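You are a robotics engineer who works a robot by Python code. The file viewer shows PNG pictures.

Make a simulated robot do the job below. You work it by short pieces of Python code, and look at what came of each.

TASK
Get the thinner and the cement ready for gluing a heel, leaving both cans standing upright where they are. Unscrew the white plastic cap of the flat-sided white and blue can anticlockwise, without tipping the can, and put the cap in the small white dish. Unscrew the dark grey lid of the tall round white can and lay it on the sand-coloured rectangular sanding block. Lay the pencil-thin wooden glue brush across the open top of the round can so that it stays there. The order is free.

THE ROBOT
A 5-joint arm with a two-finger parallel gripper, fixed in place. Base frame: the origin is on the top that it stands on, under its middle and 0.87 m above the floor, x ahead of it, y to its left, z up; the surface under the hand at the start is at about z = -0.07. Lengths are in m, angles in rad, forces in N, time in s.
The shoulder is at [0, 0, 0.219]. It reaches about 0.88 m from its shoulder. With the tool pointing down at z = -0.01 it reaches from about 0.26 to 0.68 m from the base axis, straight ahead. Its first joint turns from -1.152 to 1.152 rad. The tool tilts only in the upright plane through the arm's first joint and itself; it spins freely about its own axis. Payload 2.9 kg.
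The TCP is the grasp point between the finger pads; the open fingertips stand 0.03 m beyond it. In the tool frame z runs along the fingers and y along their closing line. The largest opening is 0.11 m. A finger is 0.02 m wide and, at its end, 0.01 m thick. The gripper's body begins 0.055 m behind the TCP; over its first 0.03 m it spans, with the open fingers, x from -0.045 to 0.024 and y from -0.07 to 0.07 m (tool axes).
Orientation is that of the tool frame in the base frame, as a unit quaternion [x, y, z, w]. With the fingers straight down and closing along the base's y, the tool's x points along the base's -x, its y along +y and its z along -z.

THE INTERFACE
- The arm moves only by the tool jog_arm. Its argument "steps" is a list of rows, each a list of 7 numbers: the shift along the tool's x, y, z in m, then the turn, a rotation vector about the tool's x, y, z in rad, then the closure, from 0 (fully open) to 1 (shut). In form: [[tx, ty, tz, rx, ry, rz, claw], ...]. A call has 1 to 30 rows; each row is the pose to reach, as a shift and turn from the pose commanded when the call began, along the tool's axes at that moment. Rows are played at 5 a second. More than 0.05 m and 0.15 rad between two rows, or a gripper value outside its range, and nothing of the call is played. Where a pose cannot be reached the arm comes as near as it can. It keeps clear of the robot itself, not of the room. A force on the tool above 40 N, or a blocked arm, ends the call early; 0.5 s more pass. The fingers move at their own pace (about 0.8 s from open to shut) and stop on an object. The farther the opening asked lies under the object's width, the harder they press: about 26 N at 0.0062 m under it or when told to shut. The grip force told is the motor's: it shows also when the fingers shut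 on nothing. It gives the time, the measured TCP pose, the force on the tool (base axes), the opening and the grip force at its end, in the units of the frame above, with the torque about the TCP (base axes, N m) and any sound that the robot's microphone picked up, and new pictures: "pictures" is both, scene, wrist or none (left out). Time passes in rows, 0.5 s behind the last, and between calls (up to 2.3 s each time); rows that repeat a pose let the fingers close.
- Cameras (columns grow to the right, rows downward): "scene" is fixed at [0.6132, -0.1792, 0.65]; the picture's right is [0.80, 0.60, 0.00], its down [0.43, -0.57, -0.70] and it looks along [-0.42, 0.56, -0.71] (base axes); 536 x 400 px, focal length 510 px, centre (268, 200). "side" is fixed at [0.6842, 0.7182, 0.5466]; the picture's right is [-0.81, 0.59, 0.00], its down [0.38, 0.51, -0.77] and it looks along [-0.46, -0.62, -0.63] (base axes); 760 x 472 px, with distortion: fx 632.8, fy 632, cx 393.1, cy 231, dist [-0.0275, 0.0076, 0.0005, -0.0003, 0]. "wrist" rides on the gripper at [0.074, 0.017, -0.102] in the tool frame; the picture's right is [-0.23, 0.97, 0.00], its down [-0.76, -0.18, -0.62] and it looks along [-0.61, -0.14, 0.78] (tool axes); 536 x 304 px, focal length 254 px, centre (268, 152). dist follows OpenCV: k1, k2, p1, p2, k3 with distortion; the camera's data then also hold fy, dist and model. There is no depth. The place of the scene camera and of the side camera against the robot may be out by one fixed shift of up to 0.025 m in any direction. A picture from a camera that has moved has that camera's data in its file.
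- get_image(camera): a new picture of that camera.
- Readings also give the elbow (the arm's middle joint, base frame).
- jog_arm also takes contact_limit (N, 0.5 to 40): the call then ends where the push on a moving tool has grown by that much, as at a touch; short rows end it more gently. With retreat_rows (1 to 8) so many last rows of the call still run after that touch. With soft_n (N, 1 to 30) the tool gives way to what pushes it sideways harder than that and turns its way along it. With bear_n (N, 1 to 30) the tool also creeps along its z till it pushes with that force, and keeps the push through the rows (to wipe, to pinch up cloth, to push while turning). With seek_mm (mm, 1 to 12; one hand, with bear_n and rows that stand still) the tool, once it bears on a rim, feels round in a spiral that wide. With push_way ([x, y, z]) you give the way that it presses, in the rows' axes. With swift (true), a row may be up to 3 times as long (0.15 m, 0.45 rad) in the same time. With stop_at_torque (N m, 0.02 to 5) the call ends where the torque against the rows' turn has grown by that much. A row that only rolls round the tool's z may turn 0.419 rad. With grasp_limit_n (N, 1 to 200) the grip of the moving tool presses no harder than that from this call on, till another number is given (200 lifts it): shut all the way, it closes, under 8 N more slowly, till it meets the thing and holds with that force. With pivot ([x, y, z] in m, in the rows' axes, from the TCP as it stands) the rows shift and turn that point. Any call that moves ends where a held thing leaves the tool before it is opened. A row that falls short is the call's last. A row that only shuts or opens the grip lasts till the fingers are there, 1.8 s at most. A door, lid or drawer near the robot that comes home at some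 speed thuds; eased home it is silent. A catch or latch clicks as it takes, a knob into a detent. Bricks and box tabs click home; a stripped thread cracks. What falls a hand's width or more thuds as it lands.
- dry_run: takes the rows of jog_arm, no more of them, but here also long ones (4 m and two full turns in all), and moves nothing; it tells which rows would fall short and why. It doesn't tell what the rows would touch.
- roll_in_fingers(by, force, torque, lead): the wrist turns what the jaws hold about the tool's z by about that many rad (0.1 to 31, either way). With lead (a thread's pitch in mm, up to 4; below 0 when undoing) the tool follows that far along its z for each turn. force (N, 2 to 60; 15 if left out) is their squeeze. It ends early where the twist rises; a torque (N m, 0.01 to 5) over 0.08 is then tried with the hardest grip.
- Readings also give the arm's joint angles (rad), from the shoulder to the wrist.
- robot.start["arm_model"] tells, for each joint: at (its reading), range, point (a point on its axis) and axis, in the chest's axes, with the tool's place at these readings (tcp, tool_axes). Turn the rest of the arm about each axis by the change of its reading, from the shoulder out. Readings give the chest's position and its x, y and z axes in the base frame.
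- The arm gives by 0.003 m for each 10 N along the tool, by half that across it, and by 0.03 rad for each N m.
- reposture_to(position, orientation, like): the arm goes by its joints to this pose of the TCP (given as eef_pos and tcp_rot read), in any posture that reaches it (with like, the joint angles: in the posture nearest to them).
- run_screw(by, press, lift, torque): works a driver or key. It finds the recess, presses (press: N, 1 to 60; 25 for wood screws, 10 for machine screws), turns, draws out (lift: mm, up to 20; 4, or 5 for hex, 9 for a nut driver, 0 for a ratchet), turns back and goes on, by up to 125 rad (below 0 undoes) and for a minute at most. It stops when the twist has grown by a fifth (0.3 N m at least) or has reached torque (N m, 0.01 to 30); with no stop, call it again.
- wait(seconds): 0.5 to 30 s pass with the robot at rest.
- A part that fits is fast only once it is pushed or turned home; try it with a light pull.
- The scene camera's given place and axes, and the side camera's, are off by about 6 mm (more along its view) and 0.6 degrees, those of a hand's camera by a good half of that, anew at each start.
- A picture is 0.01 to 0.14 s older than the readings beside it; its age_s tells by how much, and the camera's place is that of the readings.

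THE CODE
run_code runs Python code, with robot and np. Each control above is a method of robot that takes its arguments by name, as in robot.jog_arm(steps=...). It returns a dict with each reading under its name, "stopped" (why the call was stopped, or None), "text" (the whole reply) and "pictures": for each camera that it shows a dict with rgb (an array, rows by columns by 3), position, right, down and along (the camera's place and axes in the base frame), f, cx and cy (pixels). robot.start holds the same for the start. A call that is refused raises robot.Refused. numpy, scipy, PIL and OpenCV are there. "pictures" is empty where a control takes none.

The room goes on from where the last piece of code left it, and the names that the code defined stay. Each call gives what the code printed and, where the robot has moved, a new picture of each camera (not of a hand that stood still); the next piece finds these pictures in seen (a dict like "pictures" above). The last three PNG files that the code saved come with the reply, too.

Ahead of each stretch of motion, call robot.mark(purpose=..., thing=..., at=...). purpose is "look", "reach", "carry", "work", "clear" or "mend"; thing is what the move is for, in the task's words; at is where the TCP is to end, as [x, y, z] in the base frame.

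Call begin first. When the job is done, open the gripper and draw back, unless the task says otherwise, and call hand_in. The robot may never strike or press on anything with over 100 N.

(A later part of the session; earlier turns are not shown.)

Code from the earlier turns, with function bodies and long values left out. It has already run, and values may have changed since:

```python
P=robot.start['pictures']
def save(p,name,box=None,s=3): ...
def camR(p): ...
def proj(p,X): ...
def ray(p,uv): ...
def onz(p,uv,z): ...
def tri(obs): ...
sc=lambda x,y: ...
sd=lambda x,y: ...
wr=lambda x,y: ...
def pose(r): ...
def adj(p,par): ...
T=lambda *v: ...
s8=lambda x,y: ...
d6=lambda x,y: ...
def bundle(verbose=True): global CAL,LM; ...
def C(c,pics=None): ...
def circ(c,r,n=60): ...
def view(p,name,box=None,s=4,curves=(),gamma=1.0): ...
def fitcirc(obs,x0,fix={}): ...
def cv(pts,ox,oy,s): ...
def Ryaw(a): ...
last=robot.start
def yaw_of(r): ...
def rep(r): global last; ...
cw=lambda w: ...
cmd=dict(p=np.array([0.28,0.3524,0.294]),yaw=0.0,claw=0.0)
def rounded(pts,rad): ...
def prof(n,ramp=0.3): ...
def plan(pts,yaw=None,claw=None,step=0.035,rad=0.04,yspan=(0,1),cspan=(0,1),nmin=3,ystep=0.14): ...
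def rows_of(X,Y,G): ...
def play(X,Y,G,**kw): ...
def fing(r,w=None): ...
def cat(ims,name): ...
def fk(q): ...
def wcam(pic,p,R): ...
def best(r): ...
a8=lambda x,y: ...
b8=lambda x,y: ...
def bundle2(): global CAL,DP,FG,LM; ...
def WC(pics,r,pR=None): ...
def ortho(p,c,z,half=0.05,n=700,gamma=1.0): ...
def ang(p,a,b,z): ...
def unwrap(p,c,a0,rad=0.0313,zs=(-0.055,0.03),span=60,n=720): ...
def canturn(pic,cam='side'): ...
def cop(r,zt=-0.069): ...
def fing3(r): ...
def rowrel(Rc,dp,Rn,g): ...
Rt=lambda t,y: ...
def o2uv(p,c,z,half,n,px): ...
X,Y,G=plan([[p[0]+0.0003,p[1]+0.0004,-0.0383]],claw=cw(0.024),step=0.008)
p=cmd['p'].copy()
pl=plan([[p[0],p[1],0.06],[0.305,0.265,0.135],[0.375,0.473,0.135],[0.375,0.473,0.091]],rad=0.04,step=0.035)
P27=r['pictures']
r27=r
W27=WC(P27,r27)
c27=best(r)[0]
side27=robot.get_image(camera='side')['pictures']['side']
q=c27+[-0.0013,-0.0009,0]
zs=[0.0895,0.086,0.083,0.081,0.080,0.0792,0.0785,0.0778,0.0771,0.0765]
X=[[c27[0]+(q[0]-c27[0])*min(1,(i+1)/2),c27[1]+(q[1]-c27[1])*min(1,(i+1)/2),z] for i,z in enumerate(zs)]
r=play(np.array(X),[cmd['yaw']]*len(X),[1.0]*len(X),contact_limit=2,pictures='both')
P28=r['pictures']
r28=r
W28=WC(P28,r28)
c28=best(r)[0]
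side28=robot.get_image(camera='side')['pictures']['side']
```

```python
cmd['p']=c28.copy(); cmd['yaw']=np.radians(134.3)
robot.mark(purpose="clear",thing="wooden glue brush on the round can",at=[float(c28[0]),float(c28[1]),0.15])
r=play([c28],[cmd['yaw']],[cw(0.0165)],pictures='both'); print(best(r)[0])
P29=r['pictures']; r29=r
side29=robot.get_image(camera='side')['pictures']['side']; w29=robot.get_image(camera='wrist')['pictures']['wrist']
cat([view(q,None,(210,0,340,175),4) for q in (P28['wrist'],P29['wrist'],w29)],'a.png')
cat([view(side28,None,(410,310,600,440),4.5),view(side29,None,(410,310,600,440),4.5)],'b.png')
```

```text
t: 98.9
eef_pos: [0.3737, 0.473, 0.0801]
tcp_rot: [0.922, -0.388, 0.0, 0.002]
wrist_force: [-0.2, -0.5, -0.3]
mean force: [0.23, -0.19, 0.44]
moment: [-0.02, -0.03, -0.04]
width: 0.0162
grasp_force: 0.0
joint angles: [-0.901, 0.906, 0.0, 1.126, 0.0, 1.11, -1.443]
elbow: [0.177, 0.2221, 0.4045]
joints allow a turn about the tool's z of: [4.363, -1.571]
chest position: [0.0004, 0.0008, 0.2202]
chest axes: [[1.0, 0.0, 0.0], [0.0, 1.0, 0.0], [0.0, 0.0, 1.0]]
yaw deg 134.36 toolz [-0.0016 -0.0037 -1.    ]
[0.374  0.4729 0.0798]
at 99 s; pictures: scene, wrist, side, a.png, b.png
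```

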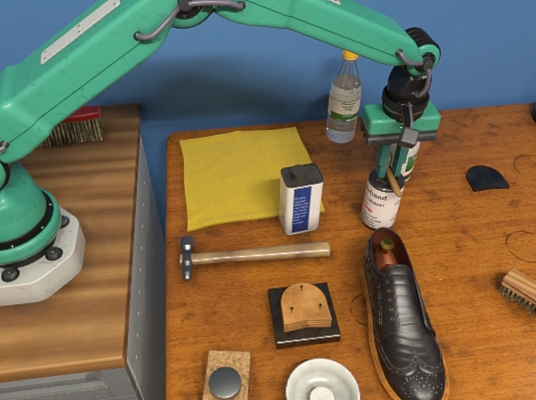

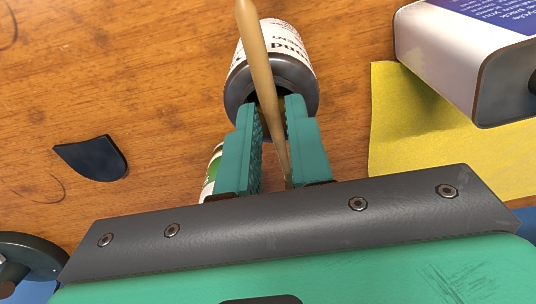

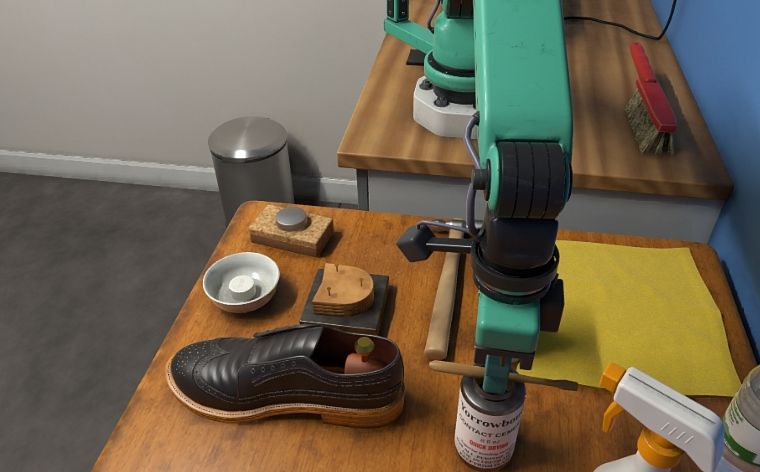

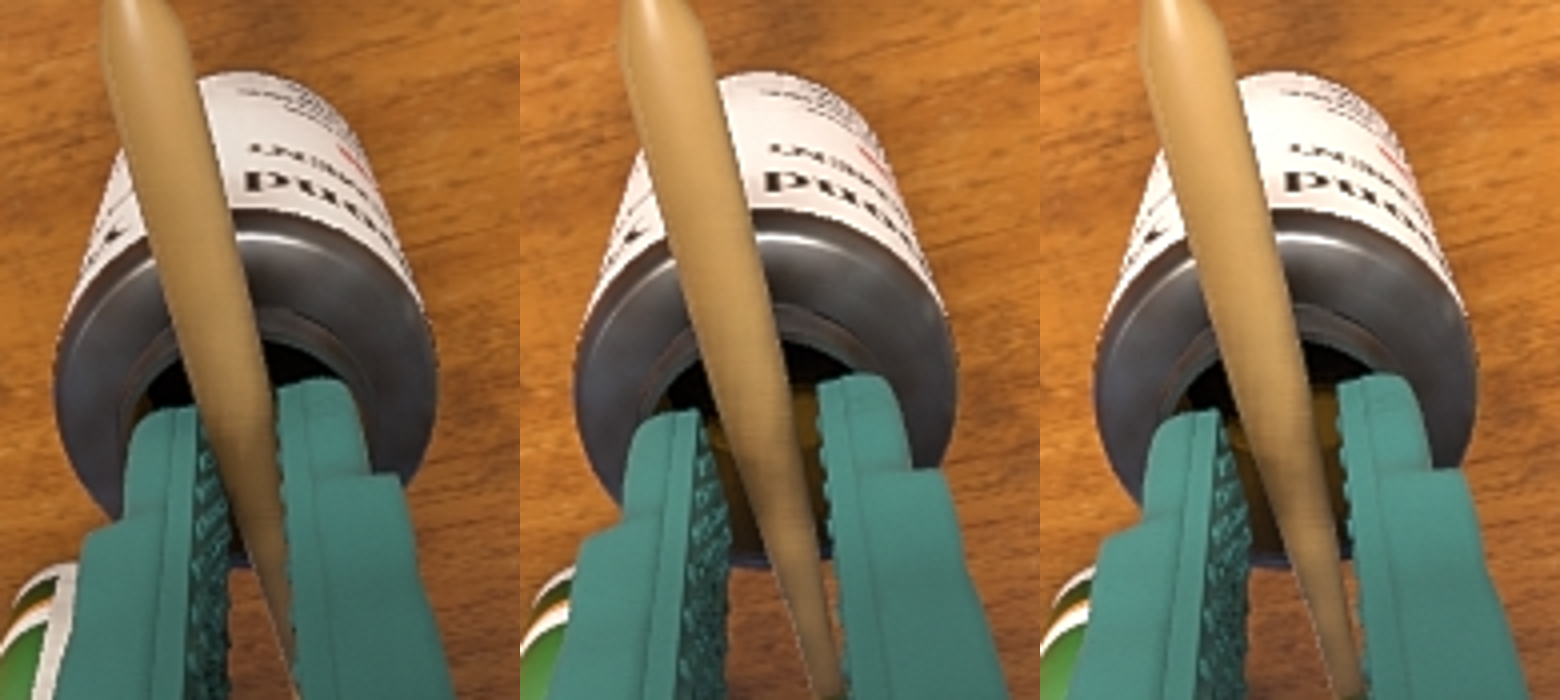

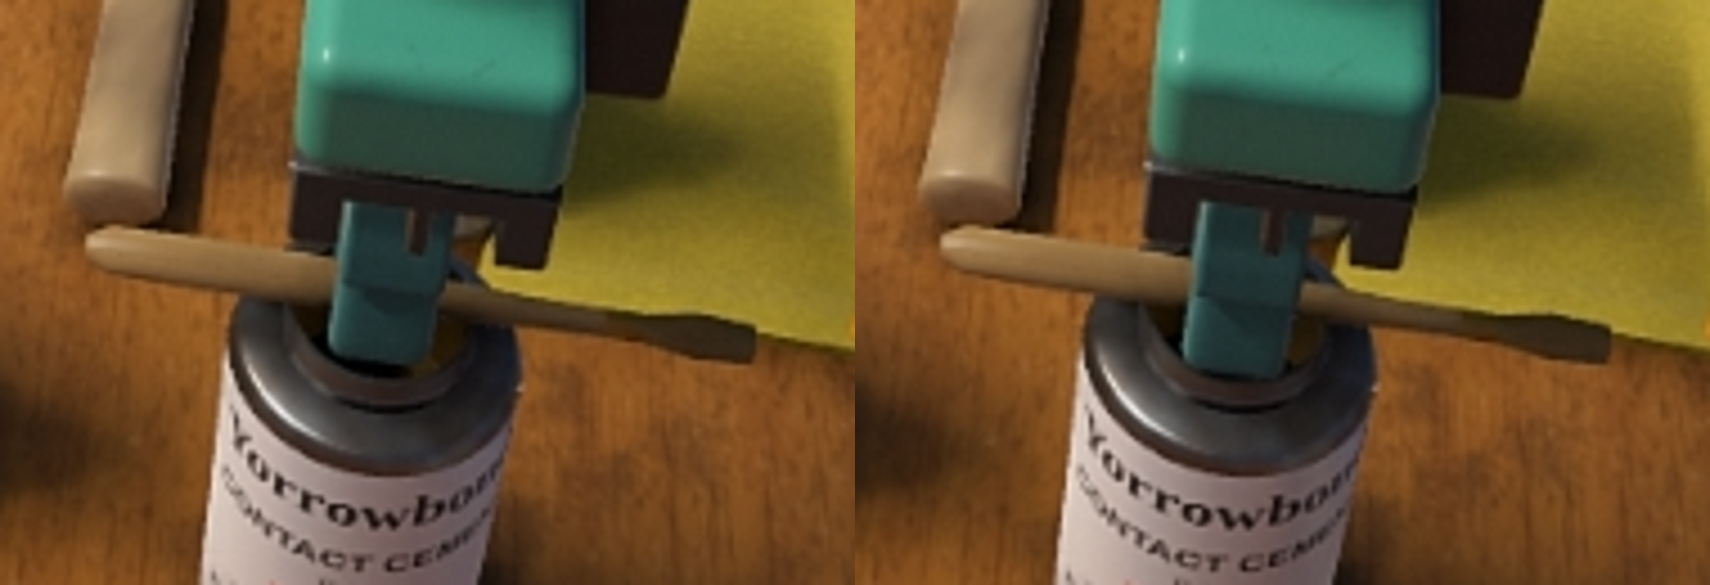

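```python
robot.mark(purpose="clear",thing="wooden glue brush on the round can",at=[0.33,0.40,0.24])
X,Y,G=plan([[c28[0],c28[1],0.18],[0.33,0.40,0.24]],claw=0.0,cspan=(0.3,1.0),step=0.028,rad=0.04)
G=np.minimum(G,cw(0.024)); G[0]=cmd['claw']
r=play(X,Y,G,pictures='both')
sideA=robot.get_image(camera='side')['pictures']['side']
rw=robot.wait(seconds=3); print(rw['text'])
sideB=robot.get_image(camera='side')['pictures']['side']; sceneB=robot.get_image(camera='scene')['pictures']['scene']; wB=robot.get_image(camera='wrist')['pictures']
cat([view(sideA,None,(410,235,600,472),4),view(sideB,None,(410,235,600,472),4)],'a.png')
cat([view(P['scene'],None,(160,30,536,400),2.2),view(sceneB,None,(160,30,536,400),2.2)],'b.png')
cat([ortho(WC(wB,rw),c28,.054,.09)],'c.png'); print(canturn(sideB))
```

```text
t: 101.5
eef_pos: [0.3309, 0.3997, 0.2394]
tcp_rot: [0.922, -0.388, 0.0, 0.001]
wrist_force: [0.1, 0.5, -0.8]
moment: [-0.02, -0.02, -0.01]
width: 0.1099
grasp_force: 0.1
joint angles: [-0.88, 0.483, 0.0, 1.365, 0.0, 1.293, -1.464]
elbow: [0.1163, 0.142, 0.5076]
joints allow a turn about the tool's z of: [4.363, -1.396]
chest position: [0.0004, 0.0008, 0.2202]
chest axes: [[1.0, 0.0, 0.0], [0.0, 1.0, 0.0], [0.0, 0.0, 1.0]]
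yaw deg 134.35 toolz [-0.0008 -0.0018 -1.    ]
t: 104.5
eef_pos: [0.3309, 0.4001, 0.2393]
tcp_rot: [0.922, -0.388, 0.0, 0.002]
wrist_force: [0.1, 0.2, 0.1]
mean force: [-0.12, -0.15, 0.1]
moment: [-0.03, -0.01, 0.03]
width: 0.1099
grasp_force: 0.2
joint angles: [-0.88, 0.485, 0.0, 1.363, 0.0, 1.295, -1.464]
elbow: [0.1154, 0.1425, 0.5059]
chest position: [0.0004, 0.0008, 0.2202]
chest axes: [[1.0, 0.0, 0.0], [0.0, 1.0, 0.0], [0.0, 0.0, 1.0]]
(3.7, -6, 0.94)
at 105 s; pictures: scene, wrist, side, a.png, b.png, c.png
```

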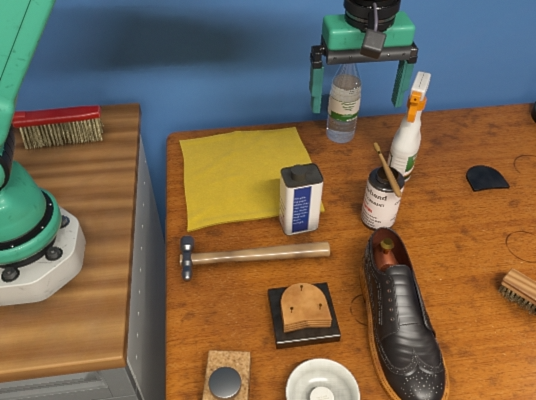

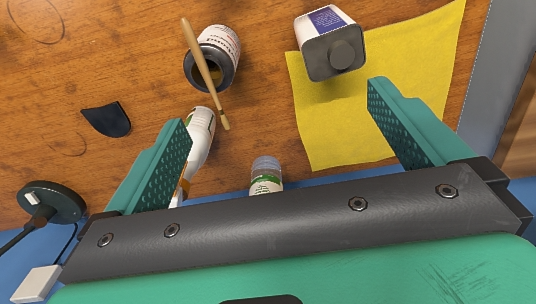

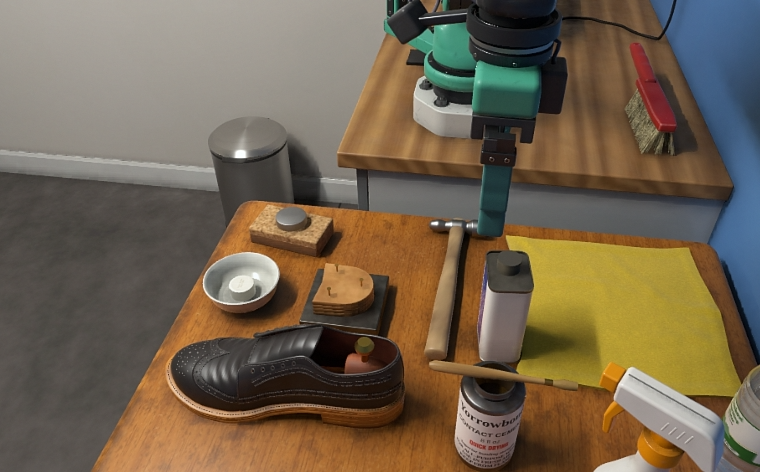

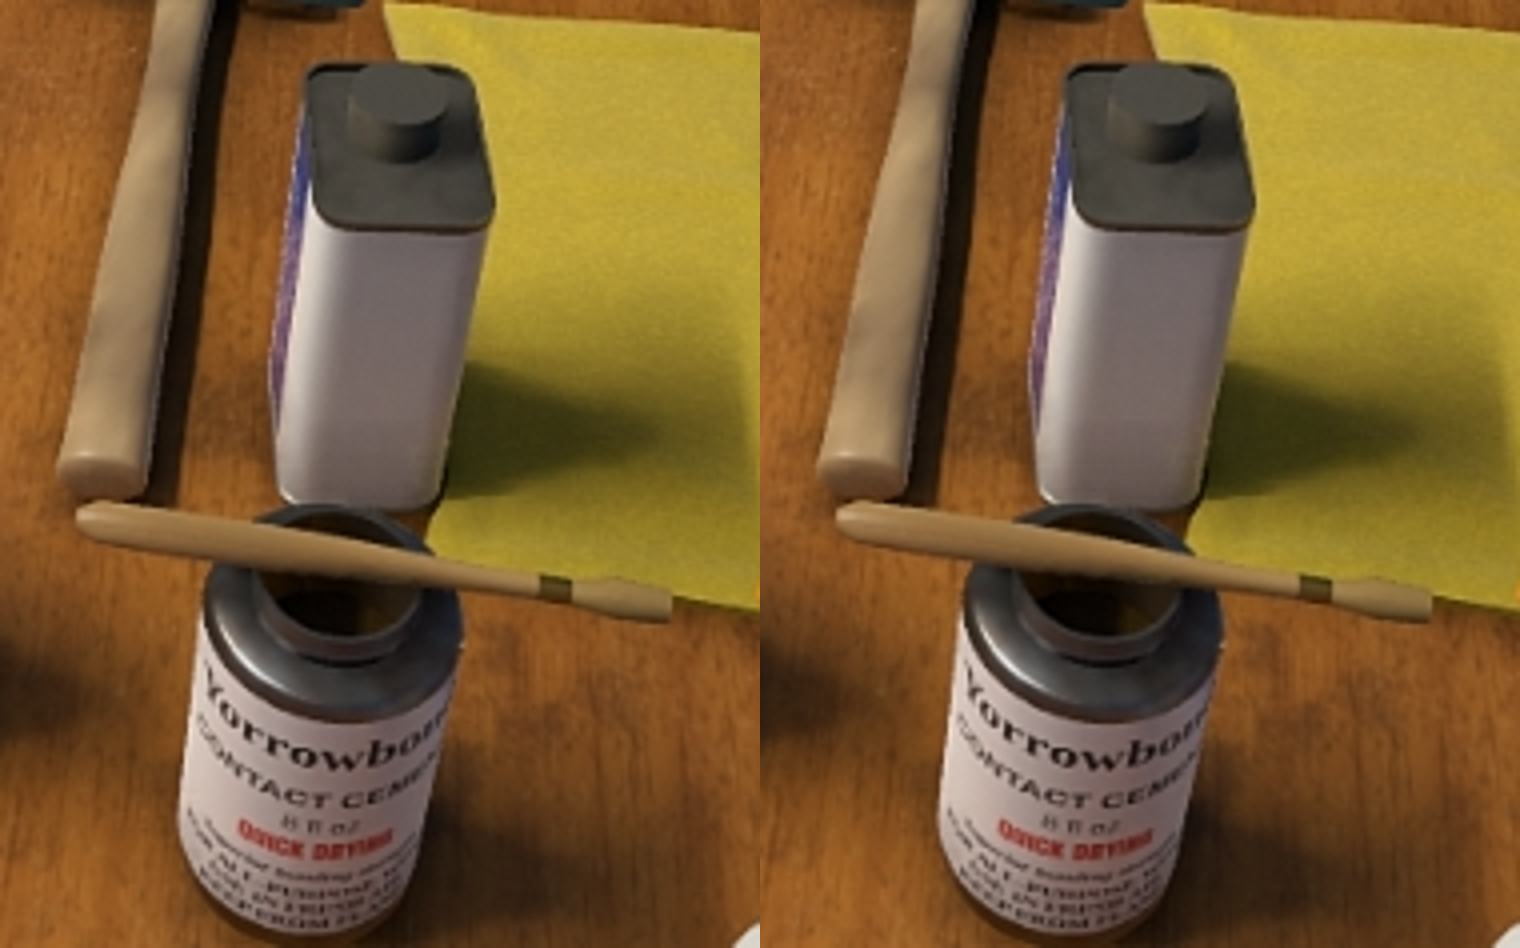

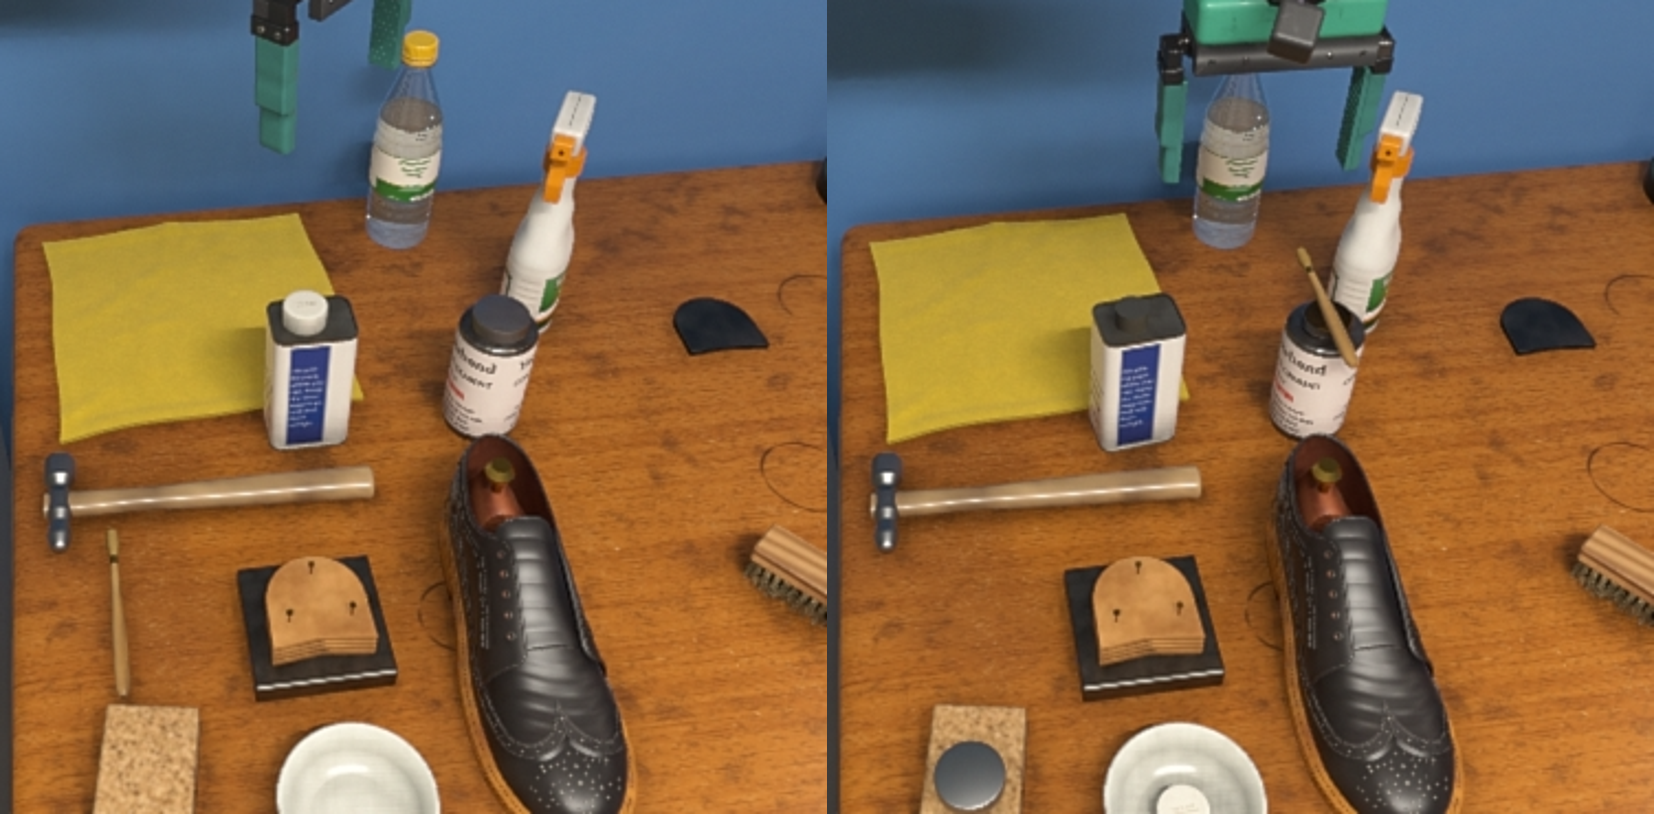

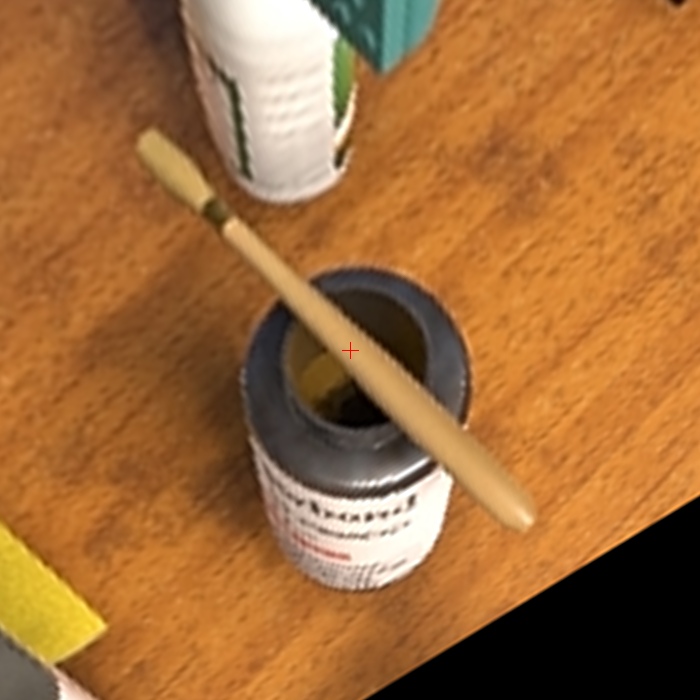

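Request:
hand_in()

```text
Handed in.
```

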